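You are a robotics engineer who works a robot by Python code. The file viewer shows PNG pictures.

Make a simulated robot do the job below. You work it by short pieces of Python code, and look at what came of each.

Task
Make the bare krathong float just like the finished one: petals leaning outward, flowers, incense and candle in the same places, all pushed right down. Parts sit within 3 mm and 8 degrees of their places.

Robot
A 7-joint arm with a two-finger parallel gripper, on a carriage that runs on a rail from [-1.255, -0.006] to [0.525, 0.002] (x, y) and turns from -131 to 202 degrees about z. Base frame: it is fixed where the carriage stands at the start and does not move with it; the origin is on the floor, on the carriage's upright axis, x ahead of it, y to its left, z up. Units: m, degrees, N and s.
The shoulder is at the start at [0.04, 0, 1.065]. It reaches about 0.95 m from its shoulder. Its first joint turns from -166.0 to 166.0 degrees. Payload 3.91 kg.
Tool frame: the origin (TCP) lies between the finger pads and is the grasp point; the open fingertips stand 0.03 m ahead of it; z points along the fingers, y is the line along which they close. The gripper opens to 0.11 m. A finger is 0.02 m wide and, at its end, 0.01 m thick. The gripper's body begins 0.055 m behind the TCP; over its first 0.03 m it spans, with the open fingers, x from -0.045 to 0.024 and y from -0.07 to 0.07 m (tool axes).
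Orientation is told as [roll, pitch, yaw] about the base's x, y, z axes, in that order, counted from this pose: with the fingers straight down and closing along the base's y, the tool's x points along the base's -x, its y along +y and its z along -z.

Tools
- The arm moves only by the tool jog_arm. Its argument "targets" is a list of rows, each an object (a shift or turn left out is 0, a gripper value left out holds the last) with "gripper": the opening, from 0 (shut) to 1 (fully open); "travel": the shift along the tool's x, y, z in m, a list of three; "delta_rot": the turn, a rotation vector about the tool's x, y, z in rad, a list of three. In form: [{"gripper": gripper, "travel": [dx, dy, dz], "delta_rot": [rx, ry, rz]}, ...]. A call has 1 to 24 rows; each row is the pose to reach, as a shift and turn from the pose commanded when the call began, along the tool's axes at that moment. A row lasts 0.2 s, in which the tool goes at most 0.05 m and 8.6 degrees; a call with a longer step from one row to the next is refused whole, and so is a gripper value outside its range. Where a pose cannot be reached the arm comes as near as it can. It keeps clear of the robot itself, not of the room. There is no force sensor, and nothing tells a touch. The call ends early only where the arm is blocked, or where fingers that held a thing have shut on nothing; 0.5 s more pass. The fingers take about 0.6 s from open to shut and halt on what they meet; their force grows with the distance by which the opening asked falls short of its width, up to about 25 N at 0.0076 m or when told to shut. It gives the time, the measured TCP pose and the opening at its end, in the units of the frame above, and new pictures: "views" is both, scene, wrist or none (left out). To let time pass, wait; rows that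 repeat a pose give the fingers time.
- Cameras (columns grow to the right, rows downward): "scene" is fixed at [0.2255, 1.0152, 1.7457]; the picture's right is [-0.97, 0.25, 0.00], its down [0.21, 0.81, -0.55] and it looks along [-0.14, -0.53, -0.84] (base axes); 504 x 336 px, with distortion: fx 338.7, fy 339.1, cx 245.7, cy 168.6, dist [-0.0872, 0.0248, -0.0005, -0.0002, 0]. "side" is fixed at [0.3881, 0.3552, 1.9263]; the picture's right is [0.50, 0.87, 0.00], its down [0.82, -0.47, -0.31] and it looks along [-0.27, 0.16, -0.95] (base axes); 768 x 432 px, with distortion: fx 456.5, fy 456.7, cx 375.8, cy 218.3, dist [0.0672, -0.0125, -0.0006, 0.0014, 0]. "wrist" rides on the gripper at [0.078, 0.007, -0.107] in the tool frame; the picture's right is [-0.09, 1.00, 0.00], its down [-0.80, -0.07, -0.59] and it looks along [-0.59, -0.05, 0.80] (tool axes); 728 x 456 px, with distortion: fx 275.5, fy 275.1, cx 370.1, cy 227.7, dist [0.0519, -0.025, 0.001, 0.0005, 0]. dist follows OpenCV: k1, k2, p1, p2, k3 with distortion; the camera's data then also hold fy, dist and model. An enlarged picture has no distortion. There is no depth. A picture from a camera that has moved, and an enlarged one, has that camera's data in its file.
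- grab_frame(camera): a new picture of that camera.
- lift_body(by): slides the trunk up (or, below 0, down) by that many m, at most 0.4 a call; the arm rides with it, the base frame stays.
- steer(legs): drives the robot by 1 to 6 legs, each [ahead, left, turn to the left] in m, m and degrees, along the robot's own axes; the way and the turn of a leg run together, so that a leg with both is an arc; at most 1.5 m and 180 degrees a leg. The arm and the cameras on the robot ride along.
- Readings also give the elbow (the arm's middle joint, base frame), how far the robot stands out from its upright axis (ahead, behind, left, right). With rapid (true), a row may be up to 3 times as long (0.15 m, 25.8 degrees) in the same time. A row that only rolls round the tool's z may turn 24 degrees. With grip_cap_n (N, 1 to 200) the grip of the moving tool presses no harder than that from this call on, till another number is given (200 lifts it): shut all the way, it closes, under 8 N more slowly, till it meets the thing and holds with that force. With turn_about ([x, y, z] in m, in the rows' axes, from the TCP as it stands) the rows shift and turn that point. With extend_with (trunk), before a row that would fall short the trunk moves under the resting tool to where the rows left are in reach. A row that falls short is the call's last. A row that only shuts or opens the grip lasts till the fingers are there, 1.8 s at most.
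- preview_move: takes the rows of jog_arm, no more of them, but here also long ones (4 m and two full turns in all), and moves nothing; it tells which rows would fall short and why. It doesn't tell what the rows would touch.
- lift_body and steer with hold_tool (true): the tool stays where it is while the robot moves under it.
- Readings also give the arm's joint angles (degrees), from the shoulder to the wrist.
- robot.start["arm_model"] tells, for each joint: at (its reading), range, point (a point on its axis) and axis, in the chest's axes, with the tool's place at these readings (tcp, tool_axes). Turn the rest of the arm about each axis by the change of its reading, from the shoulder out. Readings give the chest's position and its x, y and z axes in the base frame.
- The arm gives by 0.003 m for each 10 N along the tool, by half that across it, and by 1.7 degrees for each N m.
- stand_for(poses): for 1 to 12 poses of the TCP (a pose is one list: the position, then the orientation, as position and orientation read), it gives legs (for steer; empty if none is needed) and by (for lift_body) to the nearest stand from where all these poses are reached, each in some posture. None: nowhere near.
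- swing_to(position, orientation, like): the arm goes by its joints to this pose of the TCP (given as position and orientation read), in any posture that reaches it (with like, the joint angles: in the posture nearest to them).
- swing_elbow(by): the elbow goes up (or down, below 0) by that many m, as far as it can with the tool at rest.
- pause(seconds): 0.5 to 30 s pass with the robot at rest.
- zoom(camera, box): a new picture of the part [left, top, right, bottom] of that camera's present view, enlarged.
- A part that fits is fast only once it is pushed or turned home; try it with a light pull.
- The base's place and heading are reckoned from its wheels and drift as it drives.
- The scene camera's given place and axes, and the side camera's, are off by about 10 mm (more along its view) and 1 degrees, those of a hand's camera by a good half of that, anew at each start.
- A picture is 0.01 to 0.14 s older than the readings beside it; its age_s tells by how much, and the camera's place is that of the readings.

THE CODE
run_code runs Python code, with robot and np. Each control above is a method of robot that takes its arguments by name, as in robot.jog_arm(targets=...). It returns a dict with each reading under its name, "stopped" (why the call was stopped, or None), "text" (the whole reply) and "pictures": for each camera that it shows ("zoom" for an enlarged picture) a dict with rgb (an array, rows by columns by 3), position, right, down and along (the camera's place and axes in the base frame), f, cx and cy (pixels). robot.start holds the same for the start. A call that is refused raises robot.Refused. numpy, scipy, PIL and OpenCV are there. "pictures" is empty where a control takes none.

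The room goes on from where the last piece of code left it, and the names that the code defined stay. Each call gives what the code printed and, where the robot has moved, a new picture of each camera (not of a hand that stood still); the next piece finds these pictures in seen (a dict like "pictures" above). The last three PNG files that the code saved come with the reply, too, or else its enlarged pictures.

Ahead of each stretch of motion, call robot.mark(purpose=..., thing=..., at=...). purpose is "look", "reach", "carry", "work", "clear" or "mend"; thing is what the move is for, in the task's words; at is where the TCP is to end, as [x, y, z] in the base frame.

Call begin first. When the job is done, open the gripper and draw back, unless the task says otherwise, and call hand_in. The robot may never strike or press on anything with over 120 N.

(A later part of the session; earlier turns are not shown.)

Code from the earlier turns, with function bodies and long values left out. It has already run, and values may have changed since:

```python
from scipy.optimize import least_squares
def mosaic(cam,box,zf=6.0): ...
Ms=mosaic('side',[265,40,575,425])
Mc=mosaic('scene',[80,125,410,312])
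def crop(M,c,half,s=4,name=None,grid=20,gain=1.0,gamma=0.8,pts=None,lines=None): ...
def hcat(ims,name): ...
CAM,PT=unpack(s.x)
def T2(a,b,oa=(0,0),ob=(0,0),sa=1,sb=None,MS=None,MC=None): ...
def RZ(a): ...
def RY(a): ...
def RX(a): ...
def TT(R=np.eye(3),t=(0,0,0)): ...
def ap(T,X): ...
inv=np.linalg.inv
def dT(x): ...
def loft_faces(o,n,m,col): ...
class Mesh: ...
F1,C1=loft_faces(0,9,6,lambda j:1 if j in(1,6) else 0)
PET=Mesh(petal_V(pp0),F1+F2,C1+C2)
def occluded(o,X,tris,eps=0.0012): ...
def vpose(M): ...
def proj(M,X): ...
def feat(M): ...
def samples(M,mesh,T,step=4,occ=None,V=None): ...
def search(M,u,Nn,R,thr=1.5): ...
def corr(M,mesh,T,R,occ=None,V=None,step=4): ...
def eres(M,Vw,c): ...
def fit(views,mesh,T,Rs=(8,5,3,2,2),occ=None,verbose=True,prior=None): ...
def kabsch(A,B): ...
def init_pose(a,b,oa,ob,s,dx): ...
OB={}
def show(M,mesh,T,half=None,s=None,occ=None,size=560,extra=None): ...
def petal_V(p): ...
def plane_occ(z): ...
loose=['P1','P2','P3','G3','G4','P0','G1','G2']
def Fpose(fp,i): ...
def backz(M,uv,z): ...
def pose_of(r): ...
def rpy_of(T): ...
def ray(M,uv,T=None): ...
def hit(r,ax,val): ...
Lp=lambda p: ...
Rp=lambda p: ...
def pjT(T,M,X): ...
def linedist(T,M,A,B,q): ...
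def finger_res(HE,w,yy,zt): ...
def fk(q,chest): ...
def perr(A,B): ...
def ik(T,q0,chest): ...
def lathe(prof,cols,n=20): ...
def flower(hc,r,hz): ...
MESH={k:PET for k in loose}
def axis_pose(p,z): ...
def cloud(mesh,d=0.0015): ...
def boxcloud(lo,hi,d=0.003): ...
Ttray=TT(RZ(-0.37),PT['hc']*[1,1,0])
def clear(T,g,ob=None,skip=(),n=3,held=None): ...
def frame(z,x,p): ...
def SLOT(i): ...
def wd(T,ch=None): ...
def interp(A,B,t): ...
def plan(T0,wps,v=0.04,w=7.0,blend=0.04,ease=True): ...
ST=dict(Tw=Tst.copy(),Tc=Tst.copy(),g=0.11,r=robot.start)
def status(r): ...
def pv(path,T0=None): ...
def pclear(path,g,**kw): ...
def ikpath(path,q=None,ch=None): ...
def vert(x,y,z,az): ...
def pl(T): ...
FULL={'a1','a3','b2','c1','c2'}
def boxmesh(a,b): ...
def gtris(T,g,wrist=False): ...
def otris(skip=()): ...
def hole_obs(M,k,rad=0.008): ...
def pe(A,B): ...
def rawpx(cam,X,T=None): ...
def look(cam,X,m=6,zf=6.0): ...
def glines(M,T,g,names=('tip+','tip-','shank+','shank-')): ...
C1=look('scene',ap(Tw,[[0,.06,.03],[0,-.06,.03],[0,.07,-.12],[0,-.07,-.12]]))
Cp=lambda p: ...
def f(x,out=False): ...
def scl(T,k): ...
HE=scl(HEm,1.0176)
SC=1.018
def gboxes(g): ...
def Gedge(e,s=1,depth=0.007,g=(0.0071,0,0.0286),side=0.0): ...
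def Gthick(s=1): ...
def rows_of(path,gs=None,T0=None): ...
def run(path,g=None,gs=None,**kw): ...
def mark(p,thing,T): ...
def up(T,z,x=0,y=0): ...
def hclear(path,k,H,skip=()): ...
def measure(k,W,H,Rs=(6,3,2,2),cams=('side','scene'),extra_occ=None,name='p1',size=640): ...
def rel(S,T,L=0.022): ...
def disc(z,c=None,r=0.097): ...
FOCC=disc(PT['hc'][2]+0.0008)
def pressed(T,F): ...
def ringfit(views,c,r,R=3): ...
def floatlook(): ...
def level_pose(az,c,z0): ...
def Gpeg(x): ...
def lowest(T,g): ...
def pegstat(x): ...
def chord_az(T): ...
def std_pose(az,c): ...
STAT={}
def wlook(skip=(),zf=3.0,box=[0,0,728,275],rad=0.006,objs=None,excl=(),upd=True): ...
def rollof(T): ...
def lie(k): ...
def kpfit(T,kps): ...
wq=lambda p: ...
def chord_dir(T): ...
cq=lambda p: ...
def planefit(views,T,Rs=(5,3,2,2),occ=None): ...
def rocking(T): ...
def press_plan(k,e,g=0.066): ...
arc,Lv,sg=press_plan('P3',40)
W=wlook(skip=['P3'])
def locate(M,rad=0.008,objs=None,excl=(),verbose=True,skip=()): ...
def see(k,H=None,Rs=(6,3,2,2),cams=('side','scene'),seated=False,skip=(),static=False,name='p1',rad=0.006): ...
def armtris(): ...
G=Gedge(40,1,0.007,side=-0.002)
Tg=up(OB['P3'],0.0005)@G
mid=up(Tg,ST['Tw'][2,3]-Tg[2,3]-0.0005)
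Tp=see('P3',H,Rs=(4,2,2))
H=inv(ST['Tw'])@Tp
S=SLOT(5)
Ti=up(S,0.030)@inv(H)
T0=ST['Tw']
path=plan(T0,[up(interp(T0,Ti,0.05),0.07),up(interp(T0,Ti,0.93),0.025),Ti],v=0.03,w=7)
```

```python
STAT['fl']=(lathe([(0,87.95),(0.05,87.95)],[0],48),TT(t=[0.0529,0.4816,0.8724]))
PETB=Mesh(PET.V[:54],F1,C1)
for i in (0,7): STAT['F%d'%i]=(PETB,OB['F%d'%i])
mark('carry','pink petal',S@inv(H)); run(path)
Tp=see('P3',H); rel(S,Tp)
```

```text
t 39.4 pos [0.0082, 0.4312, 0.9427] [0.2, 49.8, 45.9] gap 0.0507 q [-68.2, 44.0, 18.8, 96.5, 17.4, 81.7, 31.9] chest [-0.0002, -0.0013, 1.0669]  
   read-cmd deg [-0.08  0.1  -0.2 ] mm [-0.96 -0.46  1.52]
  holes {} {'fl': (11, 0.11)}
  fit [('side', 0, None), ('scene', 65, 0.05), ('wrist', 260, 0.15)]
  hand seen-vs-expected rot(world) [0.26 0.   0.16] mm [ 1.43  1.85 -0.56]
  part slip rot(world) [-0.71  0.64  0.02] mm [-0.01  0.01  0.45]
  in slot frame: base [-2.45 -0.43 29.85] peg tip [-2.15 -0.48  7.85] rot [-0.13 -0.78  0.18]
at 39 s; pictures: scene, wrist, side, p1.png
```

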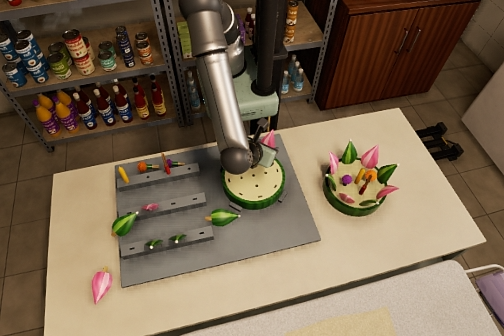

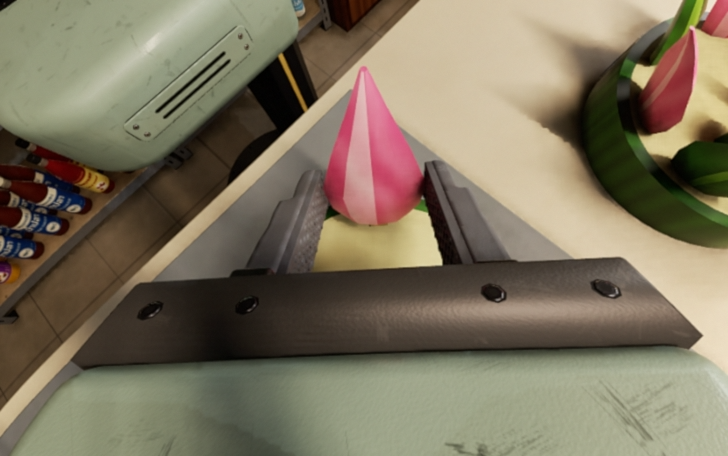

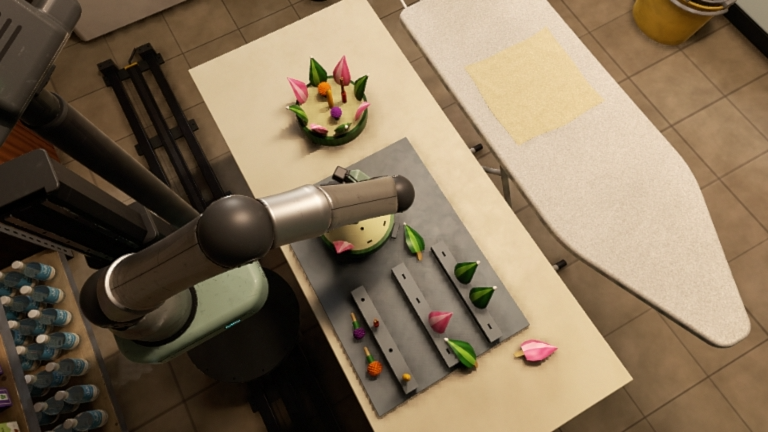

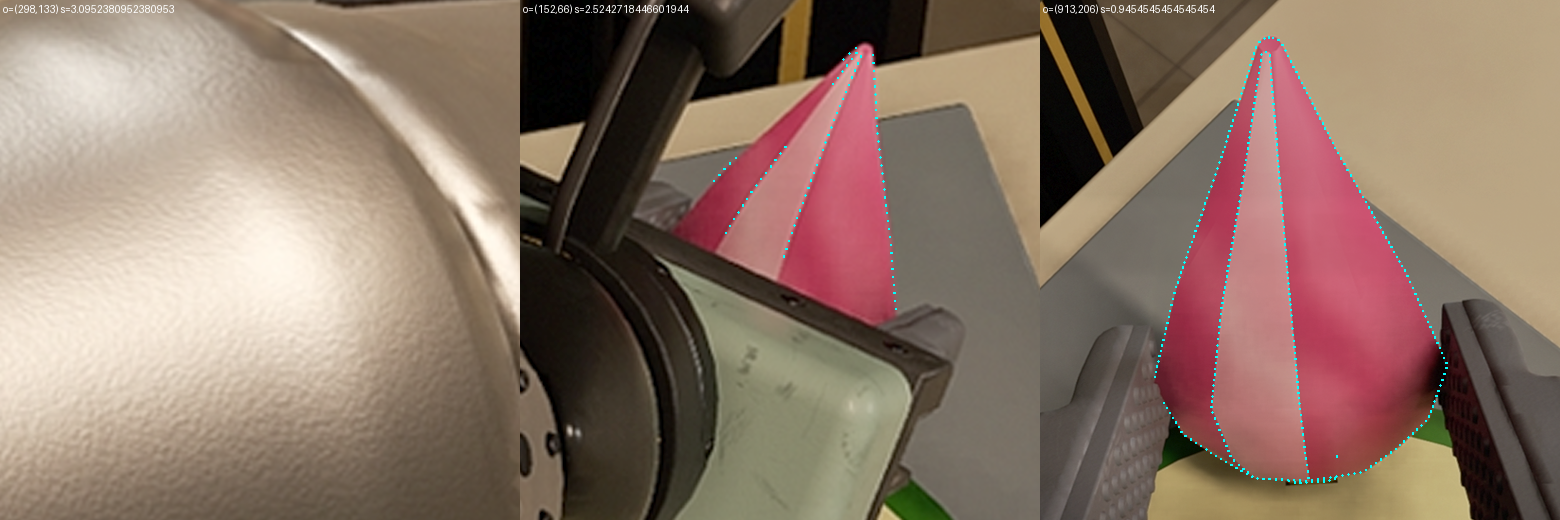

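```python
W=ST['vs'][-1]
try: print(len(corr(W,PETB,OB['F7'],5,None,step=8)[0]))
except Exception as e: print('ERR',repr(e))
F1,C1_=loft_faces(0,9,6,lambda j:1 if j in(1,6) else 0); PETB=Mesh(PET.V[:54],F1,C1_)
for i in (0,6,7,1): STAT['F%d'%i]=(PETB,OB['F%d'%i])
x=np.array([-0.141,-0.171,0.424,0.232]); mk=lambda x:boxmesh([x[0],x[1],0.8314],[x[2],x[3],0.8315])
for R in(4,2):
    cs=[corr(M,mk(x),Ttray,R) for M in (Ms,Mc)]
    x=least_squares(lambda x:np.concatenate([eres(M,ap(Ttray,mk(x).V),c) for M,c in zip((Ms,Mc),cs)]),x,loss='cauchy',f_scale=0.4,x_scale=0.001).x
print(x)
# only the part of the tray round the float (short edges keep it in front of the camera)
xt=x.copy()
def see(k,H=None,Rs=(6,3,2,2),cams=('side','scene'),skip=(),static=False,name='p1',rad=0.006,hold=0.0,reuse=False):
    Texp=ST['Texp'].copy() if reuse else ST['Tw'].copy(); m=MESH[k]
    if H is not None: OB[k]=Texp@H
    W=ST['vs'][-1] if reuse else mosaic('wrist',[0,0,728,275],zf=3.0)
    W['T']=ST['Tw']@HE; locate(W,rad,skip=list(skip)+([] if static else [k])); W['k']=2
    T=W['T']@inv(HE)@H if H is not None else OB[k]; Tini=T.copy()
    vs=ST['vs'] if reuse else [look(c,ap(T,m.V)) for c in cams]+[W]; o,lcs,items=W['lm']
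    occs=[np.concatenate([gtris(W['T']@inv(HE),ST['g'],M['cam']=='wrist'),otris([k]),FOCC]+[ap(t_,m_.V)[m_.tri] for j,(m_,t_) in STAT.items() if j[0]=='r']+([] if M['cam']=='wrist' else [armtris()])) for M in vs]
    for it,R in enumerate(Rs):
        cs=[corr(M,m,T,R*M.get('k',1),oc,step=4*M.get('k',1)) for M,oc in zip(vs,occs)]; T0=W['T'].copy()
        def f(x):
            W['T']=T0@dT(x[6:]); pr=[]
            if hold: e=perr(W['T']@inv(HE)@H,T@dT(x)); pr=[hold*np.r_[e[:3]/0.04,e[3:]/0.002]]*100
            return np.concatenate([eres(M,ap(T@dT(x),m.V),c)*(0.35 if M is W else 0.8) for M,c in zip(vs,cs)]+[x[:3]*2,x[3:6]*50]+[proj(W,PT[j])-v for j,v in o.items() for _ in range(4)]+[0.35*eres(W,ap(items[j][1],items[j][0].V),c) for j,c in lcs.items() if j!=k]+[x[6:9]/0.02,x[9:]/0.005]+pr)
        s=least_squares(f,np.zeros(12),loss='cauchy',f_scale=max(0.3,R/6),x_scale=([.01]*3+[.0005]*3)*2,max_nfev=40); f(s.x); T=T@dT(s.x)
    ST['Tw']=W['T']@inv(HE); ST['Texp']=Texp; OB[k]=T; ST['vs']=vs
    print('  fit',[(M['cam'],len(c[0]),round(float(np.median(np.abs(eres(M,ap(T,m.V),c)))),2) if len(c[0]) else None) for M,c in zip(vs,cs)])
    print('  hand seen-vs-expected',pe(Texp,ST['Tw'])); print('  part','slip' if H is not None else 'moved',pe(ST['Tw']@H if H is not None else Tini,T))
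    ims=[]
    for M,oc,c in zip(vs,occs,cs):
        try:
            if len(c[0]) or M is W: ims.append(show(M,m,T,occ=oc,size=520))
        except Exception as e: print('show',e)
    hcat(ims,name); return T
Tp=see('P3',H,hold=1,reuse=True); rel(S,Tp)
def slotlines(M,S): return [proj(M,ap(S,np.array([[1,1,0],[-1,1,0],[-1,-1,0],[1,-1,0],[1,1,0]])*[0.0024,0.00643,0]))]
tl=[proj(W,ap(Ttray,[[xt[0],0.05,0.8315],[xt[0],xt[1],0.8315],[0.03,xt[1],0.8315]]))]
hcat([crop(W,proj(W,S[:3,3]),70,5,lines=slotlines(W,S)),crop(W,proj(W,ap(Ttray,[xt[0],xt[1],0.8315]))+[0,150],280,1.25,lines=tl)],'p2')
```

```text
ERR IndexError('too many indices for array: array is 0-dimensional, but 1 were indexed')
[-0.1407 -0.1712  0.4242  0.2324]
  holes {} {'fl': (12, 0.23), 'F0': (66, 0.38), 'F7': (145, 0.41), 'F6': (85, 0.4)}
  fit [('side', 0, None), ('scene', 64, 0.06), ('wrist', 259, 0.17)]
  hand seen-vs-expected rot(world) [-0.14  0.24  0.16] mm [ 1.91  2.34 -0.19]
  part slip rot(world) [-0.09  0.08  0.01] mm [-0.01  0.01 -0.04]
  in slot frame: base [-2.81 -0.35 29.82] peg tip [-2.66 -0.38  7.82] rot [-0.06 -0.39  0.17]
at 39 s; pictures: p1.png, p2.png
```

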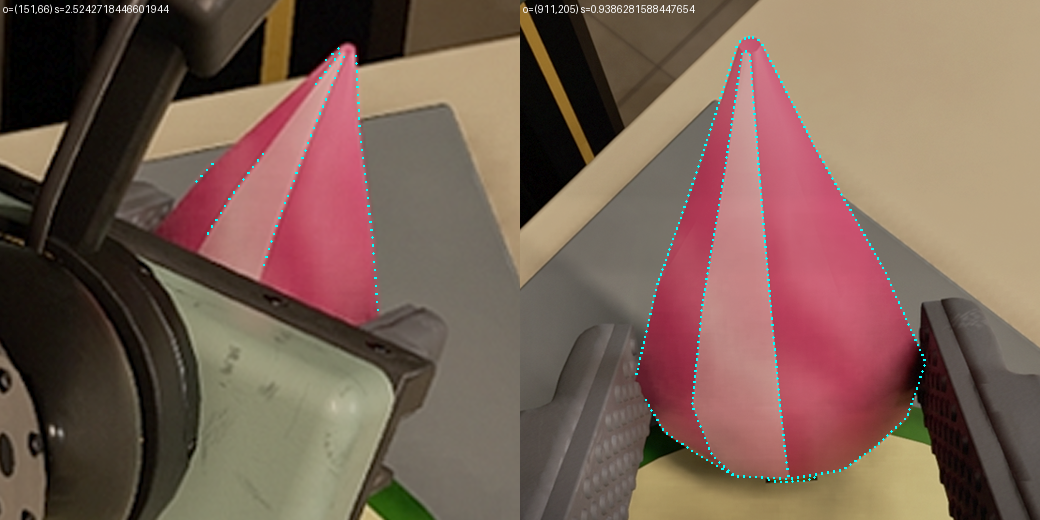

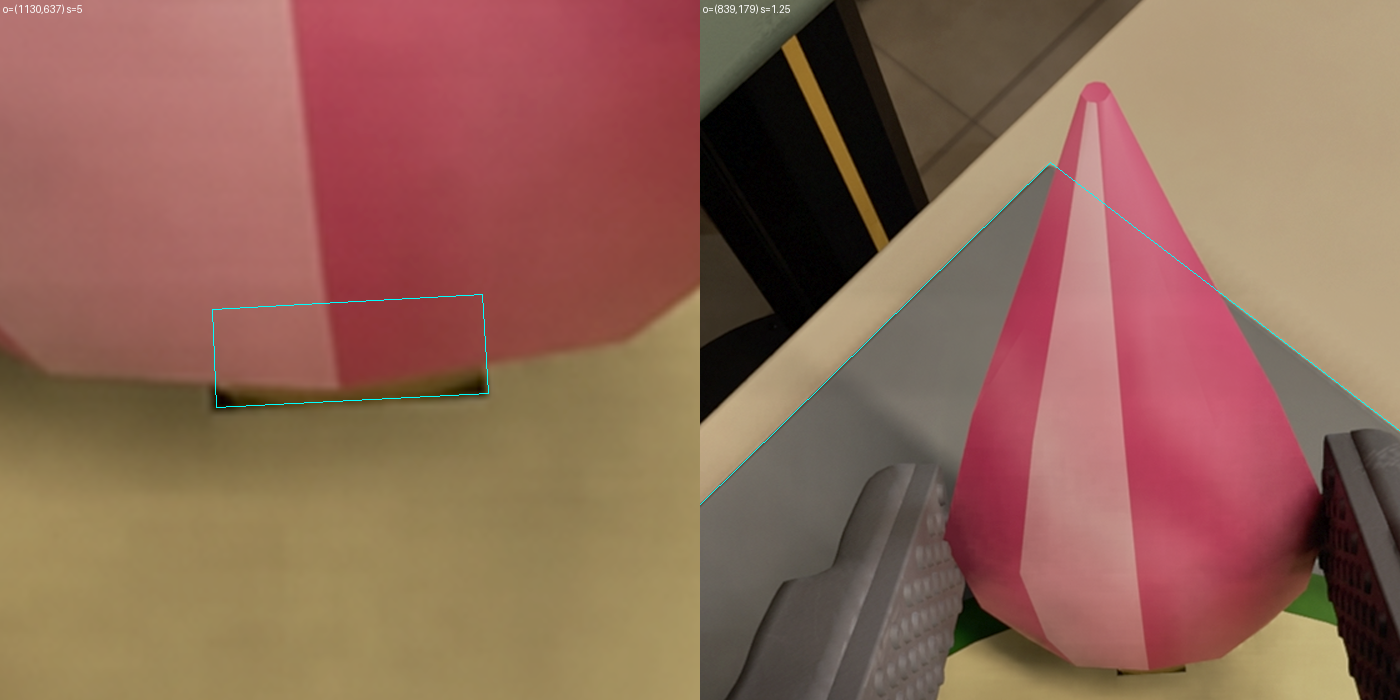

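```python
H=inv(ST['Tw'])@Tp
run(plan(ST['Tw'],[up(S,0.027)@inv(H),up(S,0.0238)@inv(H)],v=0.005,blend=0,ease=False))
Tp=see('P3',H,hold=1,Rs=(4,2,2)); rel(S,Tp); W=ST['vs'][-1]
crop(W,proj(W,S[:3,3]),60,4,'p2',lines=slotlines(W,S));
```

```text
t 40.0 pos [0.0076, 0.4305, 0.9361] [-0.5, 49.5, 44.8] gap 0.0507 q [-68.5, 44.2, 18.6, 97.0, 17.5, 80.5, 32.3] chest [-0.0002, -0.0015, 1.0668]  
   read-cmd deg [-0.13  0.19  0.35] mm [0.32 1.21 0.78]
  holes {} {'fl': (11, 0.15), 'F0': (53, 0.34), 'F7': (169, 0.38), 'F6': (62, 0.51)}
  fit [('side', 0, None), ('scene', 65, 0.06), ('wrist', 259, 0.17)]
  hand seen-vs-expected rot(world) [-0.25 -0.29 -0.36] mm [ 0.22  0.85 -0.54]
  part slip rot(world) [-0.05  0.03  0.01] mm [ 0.   -0.01  0.01]
  in slot frame: base [-0.76 -0.24 23.27] peg tip [-0.75 -0.08  1.27] rot [ 0.39 -0.03 -0.35]
at 40 s; pictures: scene, wrist, side, p1.png, p2.png
```

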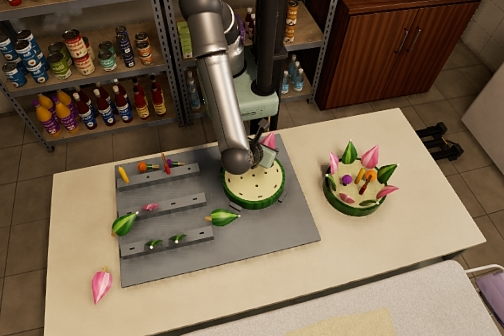

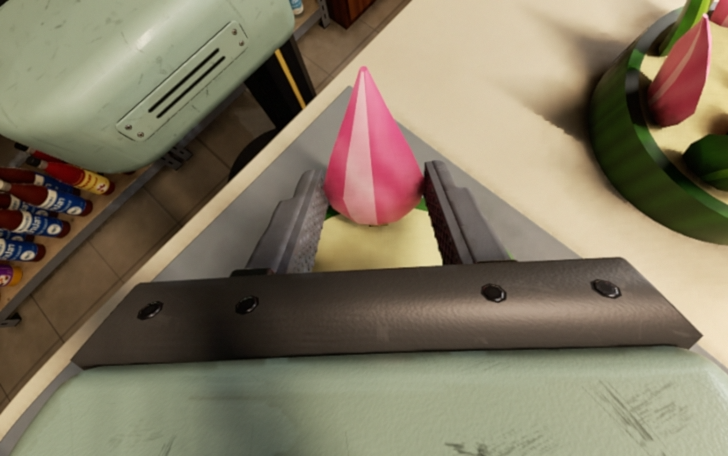

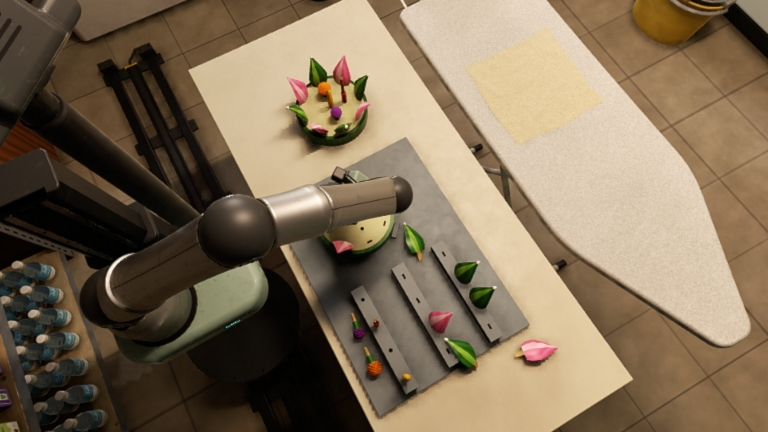

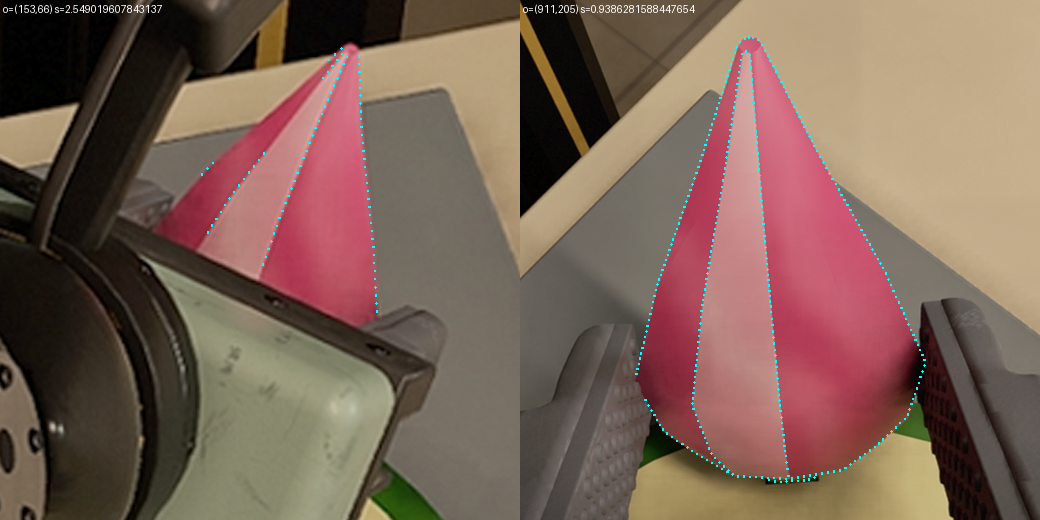

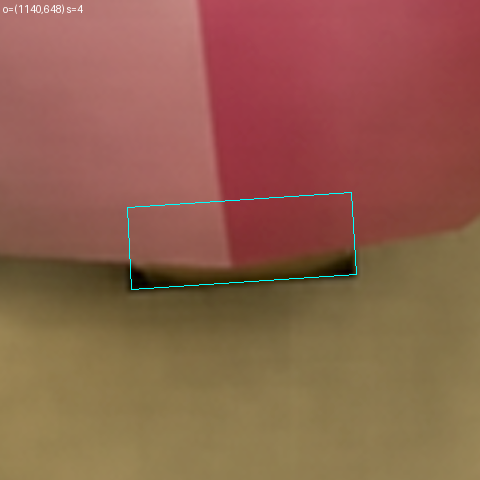

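```python
def enter(S,H,gain=0.8,depth=0.004,L=0.022):
    T=ST['Tw']@H; tip=ap(T,[0,0,-L]); d=(S[:3,3]-tip)*[gain,gain,0]; h=tip[2]-S[2,3]
    A=TT(t=d)@ST['Tw']; zs=np.linspace(0,-(h+depth),max(3,int((h+depth)/0.003)+2))[1:]; zs[0]=max(zs[0],-h*0.4)
    return [up(A,z) for z in zs]
H=inv(ST['Tw'])@Tp; run(enter(S,H,0.75,0.0035))
Tp=see('P3',H,hold=0.3,Rs=(6,3,2,2)); rel(S,Tp)
```

```text
t 40.8 pos [0.0065, 0.4299, 0.9322] [-0.5, 49.4, 44.8] gap 0.0507 q [-68.5, 44.7, 18.5, 97.2, 17.4, 79.9, 32.1] chest [-0.0002, -0.0013, 1.0668]  
   read-cmd deg [-0.13  0.09  0.36] mm [-0.44  1.02  1.57]
  holes {} {'fl': (9, 0.09), 'F0': (40, 0.42), 'F7': (165, 0.35), 'F6': (52, 0.4)}
  fit [('side', 0, None), ('scene', 65, 0.06), ('wrist', 254, 0.13)]
  hand seen-vs-expected rot(world) [ 0.07 -0.02  0.01] mm [ 0.11 -0.52 -0.05]
  part slip rot(world) [-0.18  0.13  0.03] mm [0.01 0.   0.16]
  in slot frame: base [ 0.03  0.25 18.6 ] peg tip [ 0.1   0.41 -3.4 ] rot [ 0.4  -0.18 -0.31]
at 41 s; pictures: scene, wrist, side, p1.png
```

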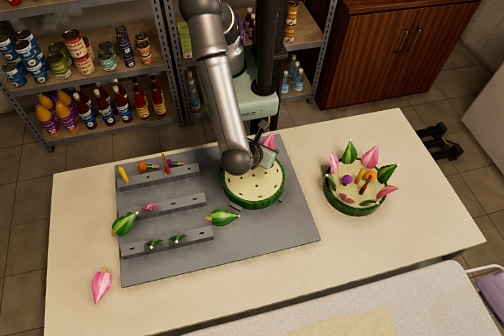

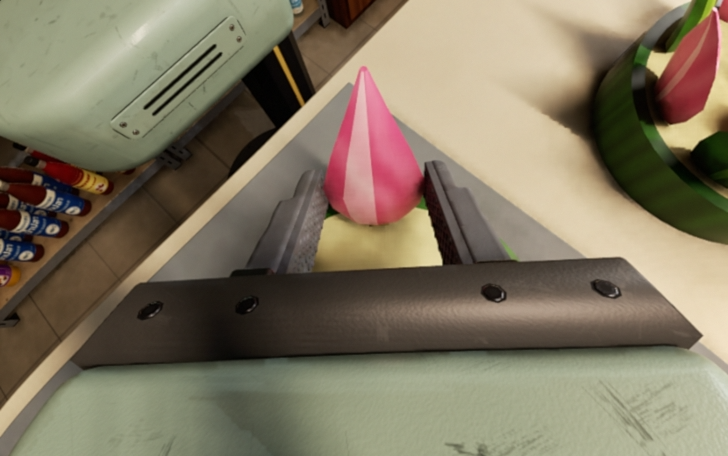

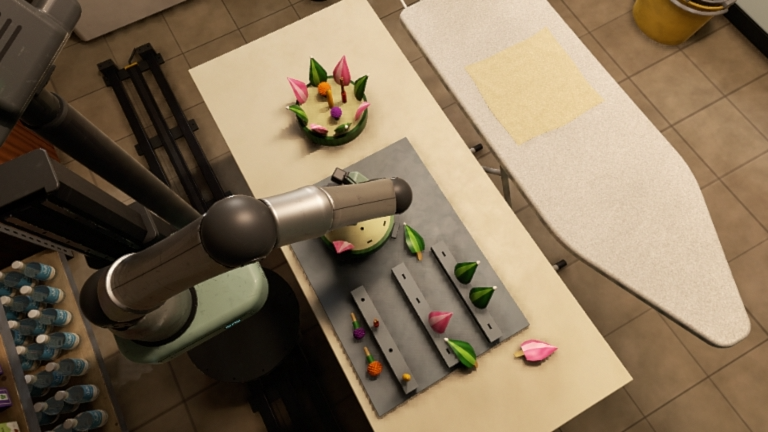

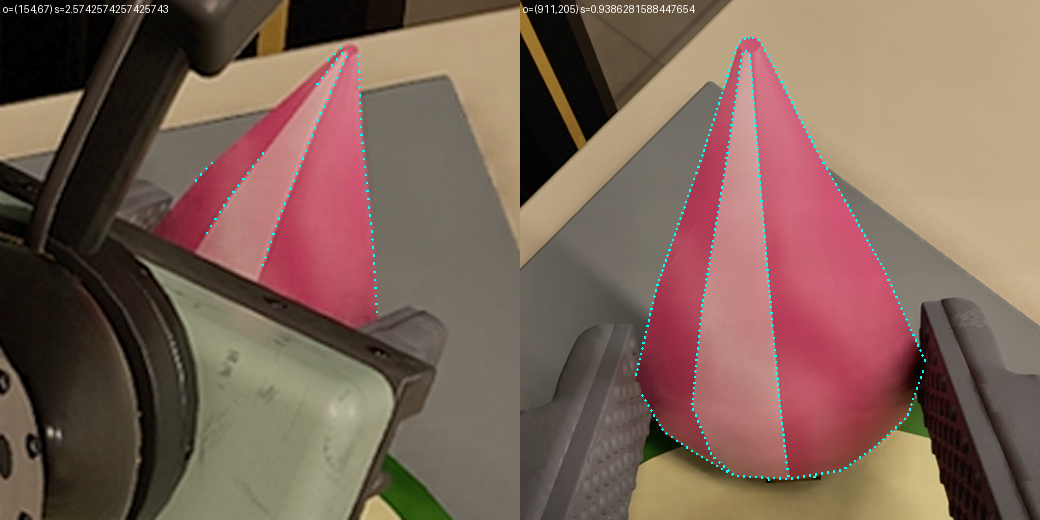

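```python
def home(k,S,name,over=0.0035,v=0.006):
    H=inv(ST['Tw'])@OB[k]; Te=S@inv(H); Te=interp(up(ST['Tw'],Te[2,3]-ST['Tw'][2,3]),Te,0.7); mark('work',name,Te)
    run(plan(ST['Tw'],[up(Te,-over)],v=v,ease=False)+[up(Te,-over),up(Te,-0.0006)]); ST['Tw']=Te.copy()
    Tp=see(k,H,hold=0.3); rel(S,Tp); return Tp
FULL.add('s5'); Tp=home('P3',S,'pink petal')
if abs((inv(S)@Tp)[2,3])<0.001:
    T0=ST['Tw']; Tb=T0@TT(t=[0.005,0,-0.03]); mark('clear','pink petal',Tb); run([T0]+plan(T0,[Tb],v=0.016),g=0.062)
    OB['P3']=S@inv(SLOT(7))@OB['P2']
    arc,Lv,sg=press_plan('G3',40); Th=up(arc[0],0.010)
    path=plan(ST['Tw'],[up(interp(ST['Tw'],Th,0.85),0.035),Th],v=0.035,w=7); pclear(path,0.066); pv(path); ikpath(path)
    print(clear(arc[-1],0.066,skip=['G3']),clear(Lv@Gedge(40,1,0.007,side=-0.002),0.066,skip=['G3'],n=5))
```

```text
t 42.2 pos [0.007, 0.4292, 0.914] [0.2, 49.4, 45.7] gap 0.0507 q [-68.6, 46.6, 18.4, 97.2, 16.9, 78.1, 31.0] chest [-0.0002, -0.0014, 1.0668]  
   read-cmd deg [-0.13  0.22  0.12] mm [0.12 0.24 2.19]
  holes {} {'F0': (12, 0.6), 'F7': (123, 0.29), 'F6': (26, 0.7)}
  fit [('side', 0, None), ('scene', 63, 0.06), ('wrist', 254, 0.12)]
  hand seen-vs-expected rot(world) [-0.06  0.12  0.08] mm [-0.49 -0.32 -0.31]
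  part slip rot(world) [ 0.28 -0.23 -0.15] mm [0.2  0.23 0.31]
  in slot frame: base [ 0.38 -0.09  0.03] peg tip [  0.31  -0.07 -21.97] rot [ 0.04  0.17 -0.17]
t 43.5 pos [0.0214, 0.4439, 0.9354] [0.3, 49.3, 45.8] gap 0.0609 q [-67.8, 45.7, 18.3, 93.7, 16.4, 82.4, 31.7] chest [-0.0002, -0.0013, 1.0668]  
   read-cmd deg [-0.16  0.12  0.06] mm [1.16 1.31 0.61]
path 14 [((9.7, 'G3', 'tip-'), 13), ((18.6, 'G3', 'tip-'), 12), ((28.1, 'float', 'tip+'), 5)]
every row is in reach
ik [-86.  49.  -4.  80. -21.  54. 105.] err 0.0
[(7.2, 'rc', 'tip+'), (15.3, 'tray', 'tip+'), (22.1, 'stops', 'tip-')] [(3.6, 'tray', 'tip+'), (9.9, 'float', 'shank-'), (10.2, 'stops', 'tip-'), (15.6, 'table', 'tip+'), (17.2, 'rc', 'tip+')]
at 44 s; pictures: scene, wrist, side, p1.png
```

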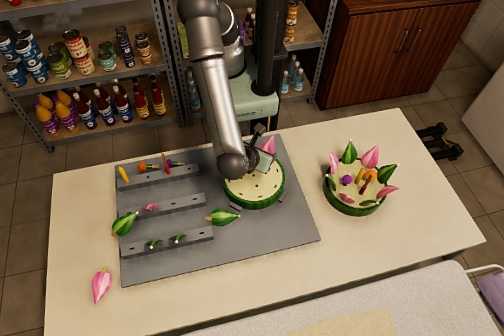

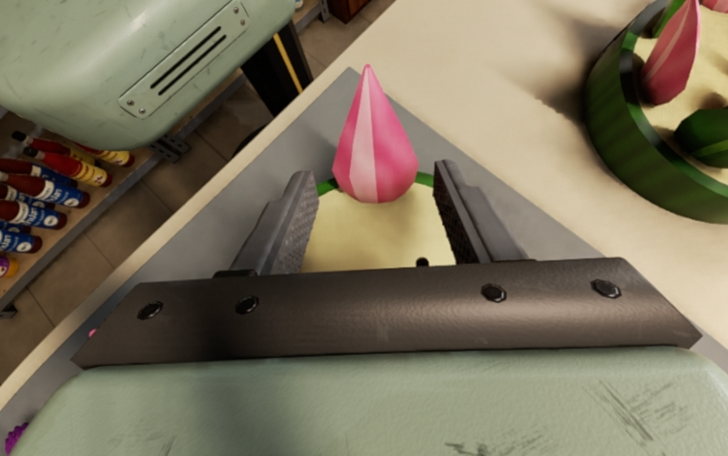

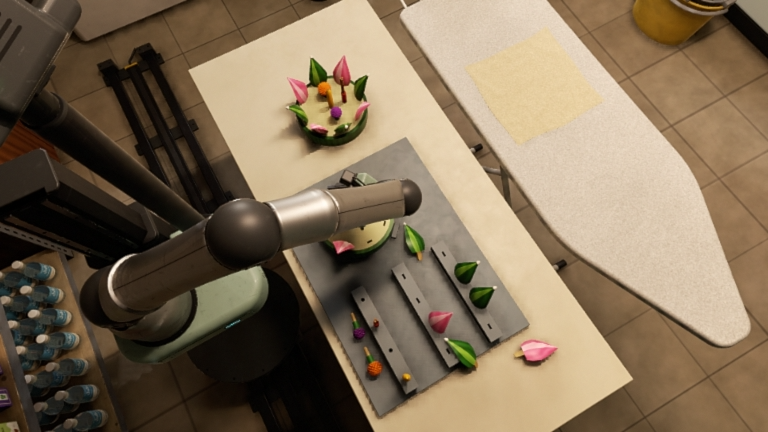

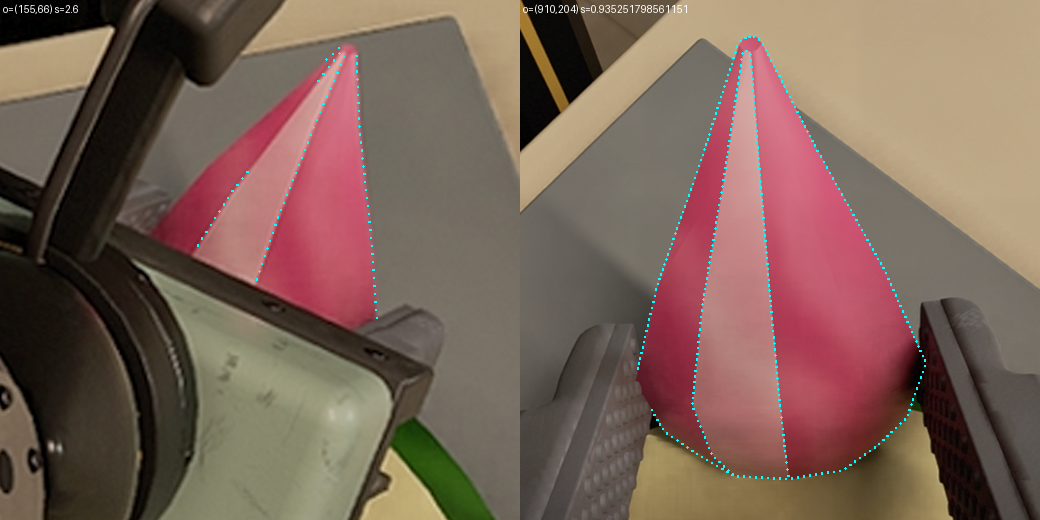

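```python
Tp=see('P3',cams=('scene',)); rel(S,Tp)
path=plan(ST['Tw'],[up(interp(ST['Tw'],Th,0.85),0.035),Th],v=0.035,w=7)
mark('reach','green petal',arc[0]); run(path,g=0.066)
Tp=see('G3',static=True,Rs=(3,2)); lie('G3')
```

```text
holes {} {'fl': (15, 0.23), 'F0': (74, 0.3), 'F7': (155, 0.36), 'F6': (27, 0.26)}
  fit [('scene', 100, 0.06), ('wrist', 223, 0.1)]
  hand seen-vs-expected rot(world) [ 0.14 -0.17  0.14] mm [0.72 0.72 0.84]
  part moved rot(world) [-0.72  0.08  0.32] mm [0.28 0.16 0.93]
  in slot frame: base [ 0.05 -0.31  1.18] peg tip [ -0.79  -0.15 -20.8 ] rot [0.44 2.2  0.35]
t 46.8 pos [0.1741, 0.5896, 0.8971] [0.3, -19.5, -8.5] gap 0.0645 q [-95.4, 48.6, -18.3, 83.4, -7.7, 50.0, 96.6] chest [0.0003, -0.0001, 1.0646]  
   read-cmd deg [-0.02 -0.04  0.08] mm [0.73 0.65 0.92]
  holes {'s0': 1.2, 'a0': 0.2, 'c0': 0.8} {'G3': (254, 0.34), 'G1': (12, 0.3), 'ra': (26, 0.17), 'rb': (14, 0.17), 'rc': (34, 0.26)}
  fit [('side', 130, 0.2), ('scene', 70, 0.22), ('wrist', 255, 0.36)]
  hand seen-vs-expected rot(world) [ 0.41  0.04 -0.06] mm [-2.45 -1.69  0.23]
  part moved rot(world) [ 0.   -0.27  0.02] mm [ 0.22 -0.01  0.07]
G3 roll 28.2 az 171.4 centre [0.1741 0.5823 0.8442] edges z [0.8567 0.8318] tip 0.8317 peg 0.8323
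at 47 s; pictures: scene, wrist, side, p1.png
```

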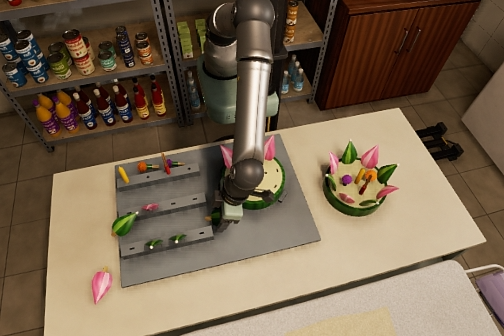

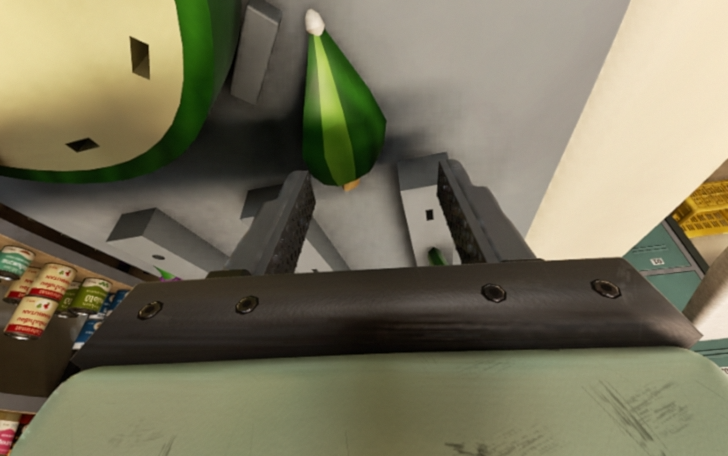

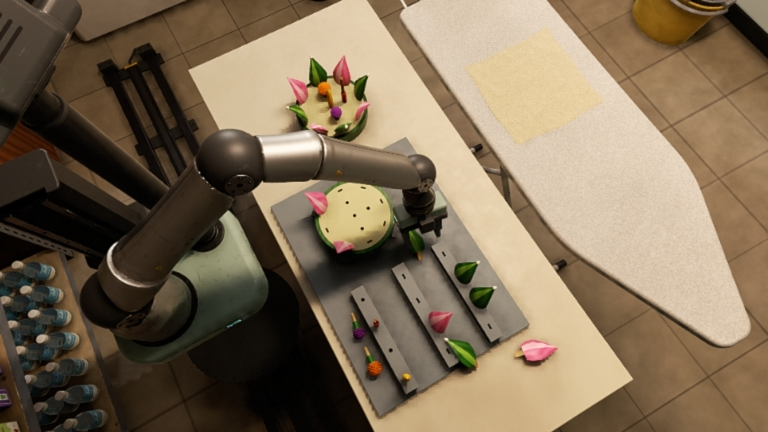

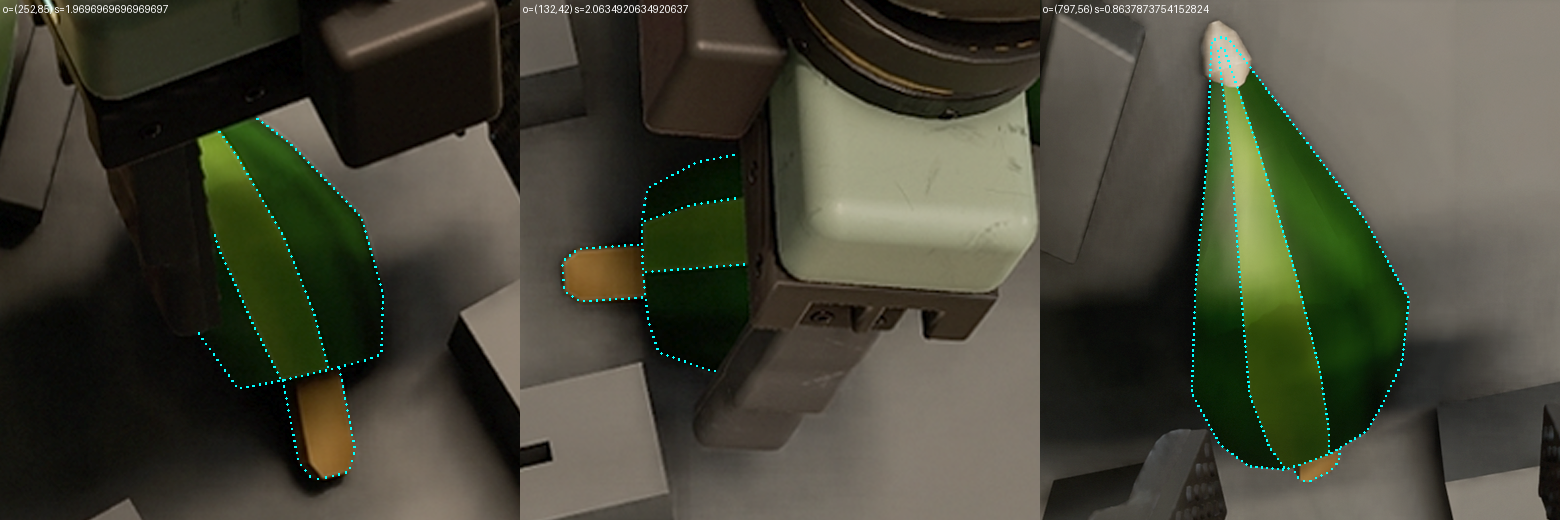

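```python
DONE={'P2':SLOT(7),'P3':SLOT(5)}
def check(name='p2'):
    FV=floatlook()
    for k,S_ in DONE.items():
        oc=np.concatenate([gtris(ST['Tw'],ST['g']),otris([k]),FOCC,armtris()])
        print(k,end=''); T=fit(FV,MESH[k],OB[k],Rs=(4,2,1.5),occ=oc); rel(S_,T)
        if min(len(samples(M,MESH[k],T,4,oc)[0]) for M in FV)>40: OB[k]=T
    for M in FV:
        o={k:hole_obs(M,k,0.004) for k in PT if k[0] in 'hs' and k not in FULL}
        print(M['cam'],{k:((backz(M,v[1],PT[k][2])-PT[k])[:2]*1000).round(2).tolist() for k,v in o.items() if v})
    return FV
FV=check()
arc,Lv,sg=press_plan('G3',40); Lv=up(Lv,-0.0004)
mark('work','green petal',arc[-1]); run([up(arc[0],0.003)]+arc[:-1]+[up(arc[-1],0.0003)])
G=Gedge(40,1,0.007,side=-0.002); Tg=up(Lv,0.0005)@G; mid=up(Tg,ST['Tw'][2,3]-Tg[2,3]-0.0005)
mark('reach','green petal',Tg); run(plan(ST['Tw'],[interp(ST['Tw'],mid,0.9),Tg],v=0.007,blend=0.003))
OB['G3']=Lv; Tp=see('G3',Rs=(8,5,3,2)); lie('G3'); print('vertices in tool',ap(inv(ST['Tw'])@Tp,PET.V[[18,22]])*1000)
```

```text
P2  fit [('side', 115, 0.27), ('scene', 71, 0.12)]
  in slot frame: base [ 0.37 -0.22  0.31] peg tip [ -0.84  -0.09 -21.66] rot [ 0.33  3.14 -0.1 ]
P3  fit [('side', 115, 0.06), ('scene', 67, 0.08)]
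  in slot frame: base [ 0.52 -0.19 -0.06] peg tip [ -0.67  -0.21 -22.03] rot [-0.06  3.1   0.02]
side {'hc': [0.02, 0.01], 'ho': [0.04, 0.01], 'hi': [-0.01, 0.07], 'hp': [0.0, 0.03], 's0': [-0.04, 0.09], 's2': [0.03, 0.06], 's3': [-0.05, 0.01], 's4': [-0.01, -0.0], 's6': [-0.03, 0.02]}
scene {'ho': [-0.18, 0.17], 's3': [0.0, 0.05], 's4': [0.01, 0.0]}
t 48.2 pos [0.1744, 0.5801, 0.8784] [-0.3, -19.9, -8.4] gap 0.0645 q [-95.8, 49.5, -18.5, 85.4, -8.0, 47.8, 97.3] chest [0.0004, 0.0001, 1.0646]  
   read-cmd deg [ 0.23 -0.07  0.17] mm [-0.3  -0.94  0.74]
t 49.8 pos [0.1658, 0.5704, 0.8682] [-0.3, -19.9, -8.4] gap 0.0645 q [-97.0, 49.4, -18.7, 88.2, -8.2, 45.6, 98.7] chest [0.0004, -0.0, 1.0646]  
   read-cmd deg [ 0.23 -0.07  0.17] mm [0.87 0.2  2.27]
  holes {'s0': 8.0, 's1': 0.1} {'P2': (13, 0.58), 'rb': (7, 0.35), 'rc': (8, 0.33)}
  fit [('side', 124, 0.26), ('scene', 81, 0.19), ('wrist', 225, 0.31)]
  hand seen-vs-expected rot(world) [-0.03 -0.49  0.47] mm [ 0.14 -0.79 -0.2 ]
  part moved rot(world) [-0.14  0.5   0.15] mm [0.22 1.02 0.05]
G3 roll 0.2 az 171.2 centre [0.1736 0.5772 0.8448] edges z [0.8449 0.8447] tip 0.8322 peg 0.8319
vertices in tool [[  2.443  -24.6367  23.3258]
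 [  2.2493  27.9916  23.6449]]
at 50 s; pictures: scene, wrist, side, p1.png
```

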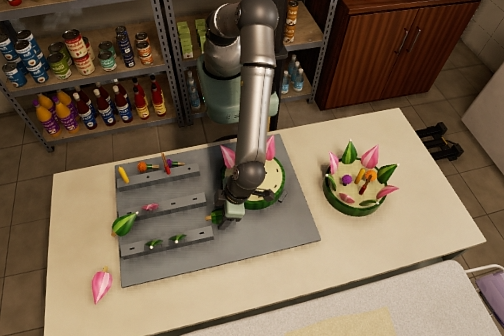

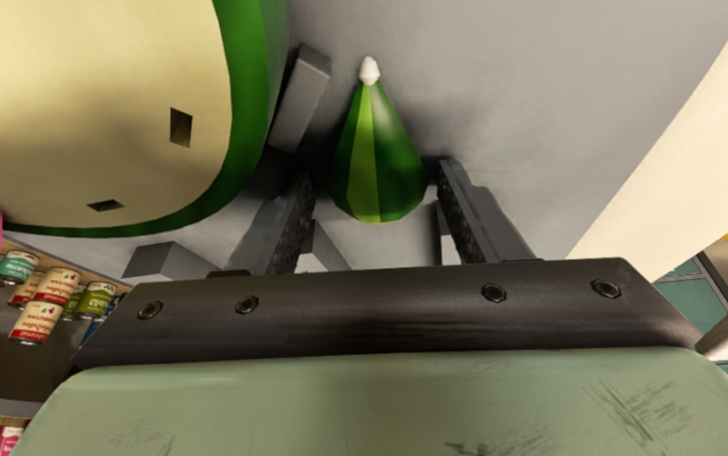

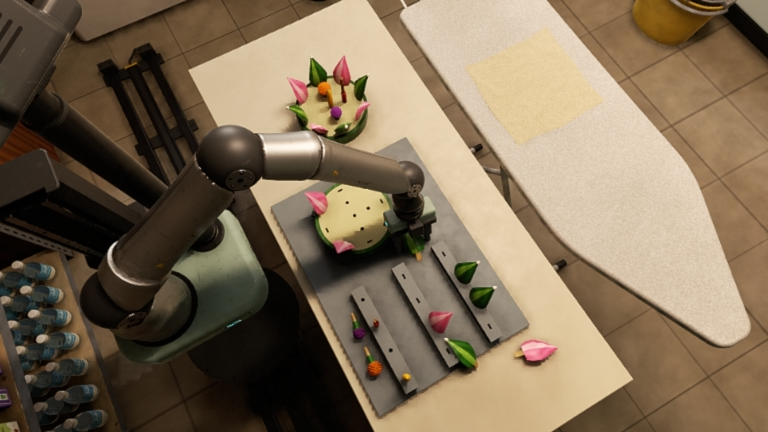

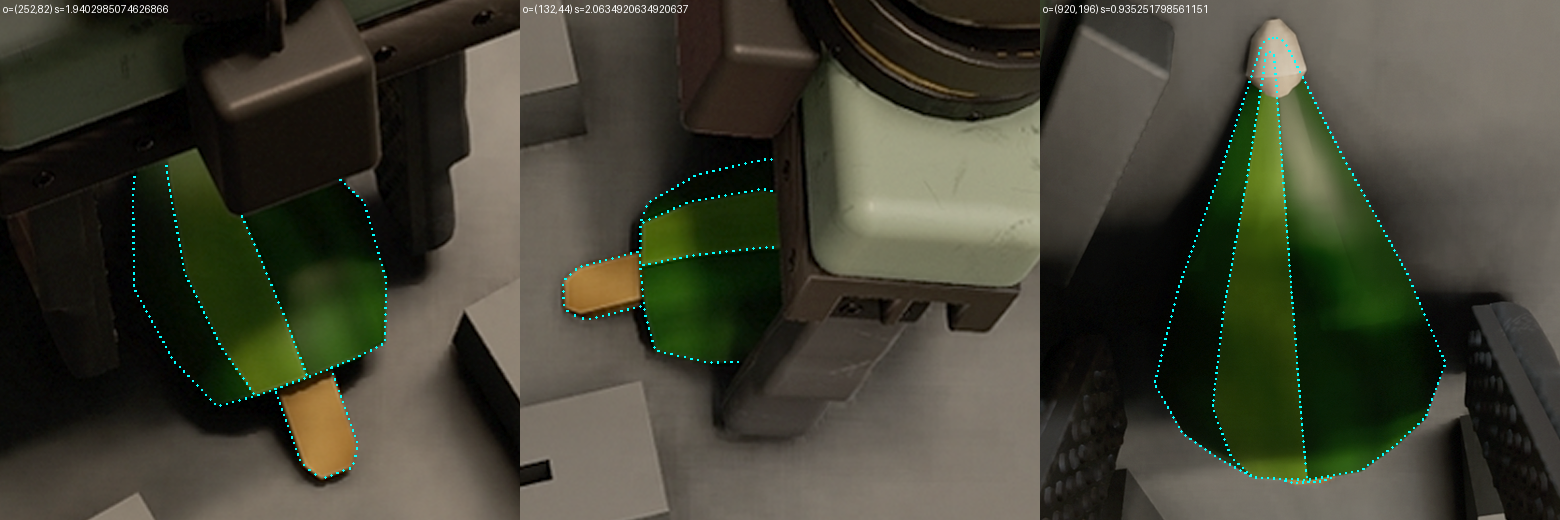

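```python
T1=ST['Tw']@TT(t=[0,0.0016,0]); run([T1,T1],gs=[0.061,0.04])
H=inv(ST['Tw'])@OB['G3']; Tp=see('G3',H,Rs=(4,2,2),skip=['P2']); H=inv(ST['Tw'])@Tp; print('vertices in tool',ap(H,PET.V[[18,22]])*1000)
S=SLOT(4); Ti=up(S,0.027)@inv(H); T0=ST['Tw']
path=plan(T0,[up(interp(T0,Ti,0.08),0.07,0.015),up(interp(T0,Ti,0.93),0.025),Ti],v=0.03,w=7); pclear(path,0.052,skip=['G3']); hclear(path,'G3',H); pv(path); ikpath(path)
print([clear(up(S,z)@inv(H),0.052,skip=['G3'],n=1) for z in (0.027,0.015,0.005,0)])
```

```text
t 50.5 pos [0.1651, 0.5703, 0.8659] [-0.3, -19.9, -8.4] gap 0.0506 q [-96.9, 49.5, -18.7, 87.9, -8.1, 45.7, 98.6] chest [0.0004, 0.0001, 1.0646]  
   read-cmd deg [ 0.23 -0.07  0.17] mm [-0.05 -1.45 -0.03]
  holes {'s0': 0.0, 's1': 0.0} {}
  fit [('side', 121, 0.16), ('scene', 81, 0.15), ('wrist', 218, 0.26)]
  hand seen-vs-expected rot(world) [-0.19  0.33 -0.47] mm [-0.36 -0.29  0.23]
  part slip rot(world) [-1.12 -0.29  0.17] mm [ 0.47 -0.22  0.25]
vertices in tool [[  1.7612 -26.3943  23.0432]
 [  2.0416  26.2213  24.225 ]]
path 13 [((12.4, 'P3', 'tip-'), 12), ((15.1, 'stops', 'tip-'), 0), ((20.6, 'P3', 'tip-'), 11)]
held 7stops 23float 37float 45float 34float 21float 20float 19float 19float 20float 21float 14float 5float
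every row is in reach
ik [-76.  36.   3. 110.  56.  62.  39.] err 0.0
[[(12.4, 'P3', 'tip-')], [(5.9, 'P3', 'tip-')], [(4.3, 'P3', 'tip-')], [(3.7, 'P3', 'tip-')]]
at 51 s; pictures: scene, wrist, side, p1.png
```

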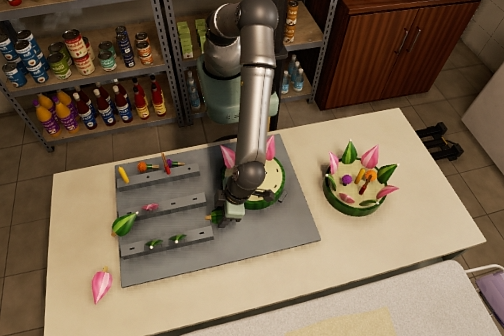

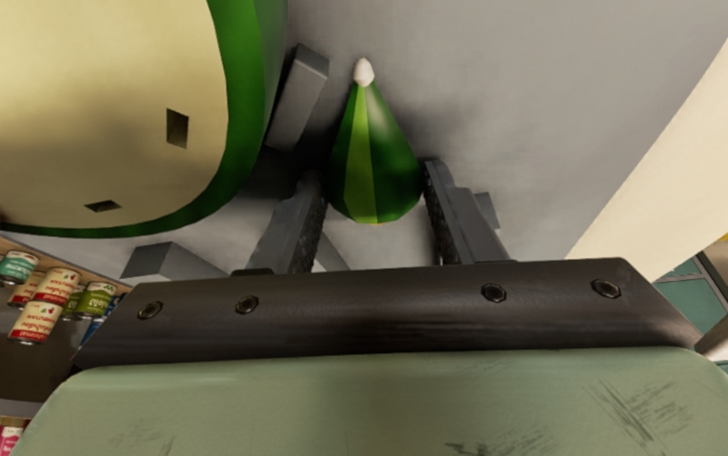

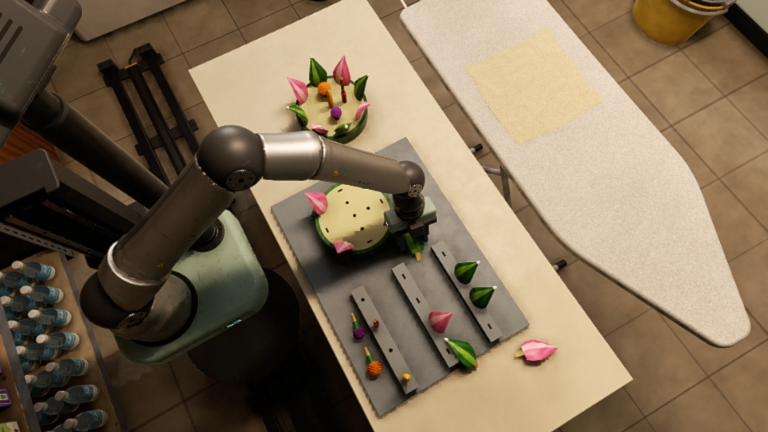

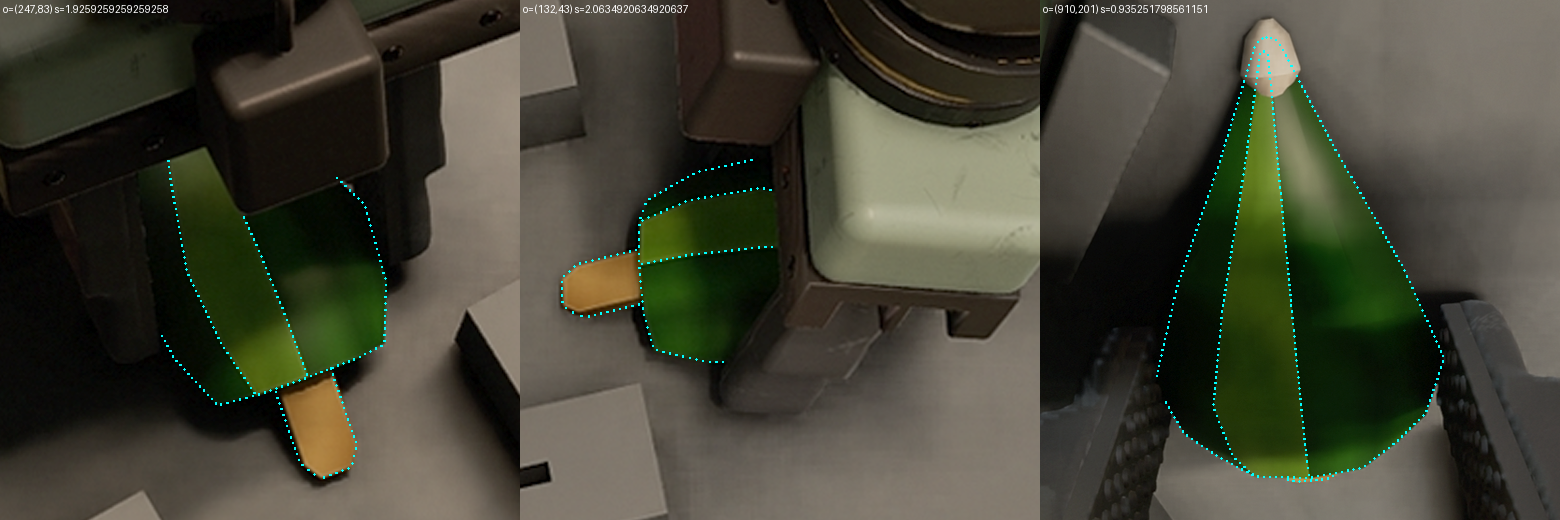

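```python
mark('carry','green petal',S@inv(H)); run(path)
for i in (2,3,4,5): STAT['F%d'%i]=(PETB,OB['F%d'%i])
Tp=see('G3',H,hold=0.7); rel(S,Tp); W=ST['vs'][-1]
crop(W,proj(W,S[:3,3]),60,4,'p2',lines=slotlines(W,S));
```

```text
t 53.5 pos [-0.0084, 0.4751, 0.9396] [1.2, 50.0, 0.0] gap 0.0506 q [-59.9, 37.8, 21.5, 110.7, 46.2, 54.4, 44.2] chest [0.0005, -0.0, 1.0646]  
   read-cmd deg [-0.1   0.33 -0.01] mm [0.04 0.04 0.82]
  holes {} {'P3': (129, 0.11), 'fl': (11, 0.23), 'F0': (95, 0.46), 'F7': (38, 0.27), 'F1': (56, 0.44)}
  fit [('side', 79, 0.26), ('scene', 108, 0.17), ('wrist', 232, 0.27)]
  hand seen-vs-expected rot(world) [ 0.27  0.53 -0.06] mm [ 2.54  0.31 -0.37]
  part slip rot(world) [ 0.03  0.05 -0.08] mm [-0.02 -0.01 -0.27]
  in slot frame: base [-2.13 -0.53 26.48] peg tip [-1.9  -0.64  4.48] rot [-0.3  -0.58 -0.14]
at 54 s; pictures: scene, wrist, side, p1.png, p2.png
```

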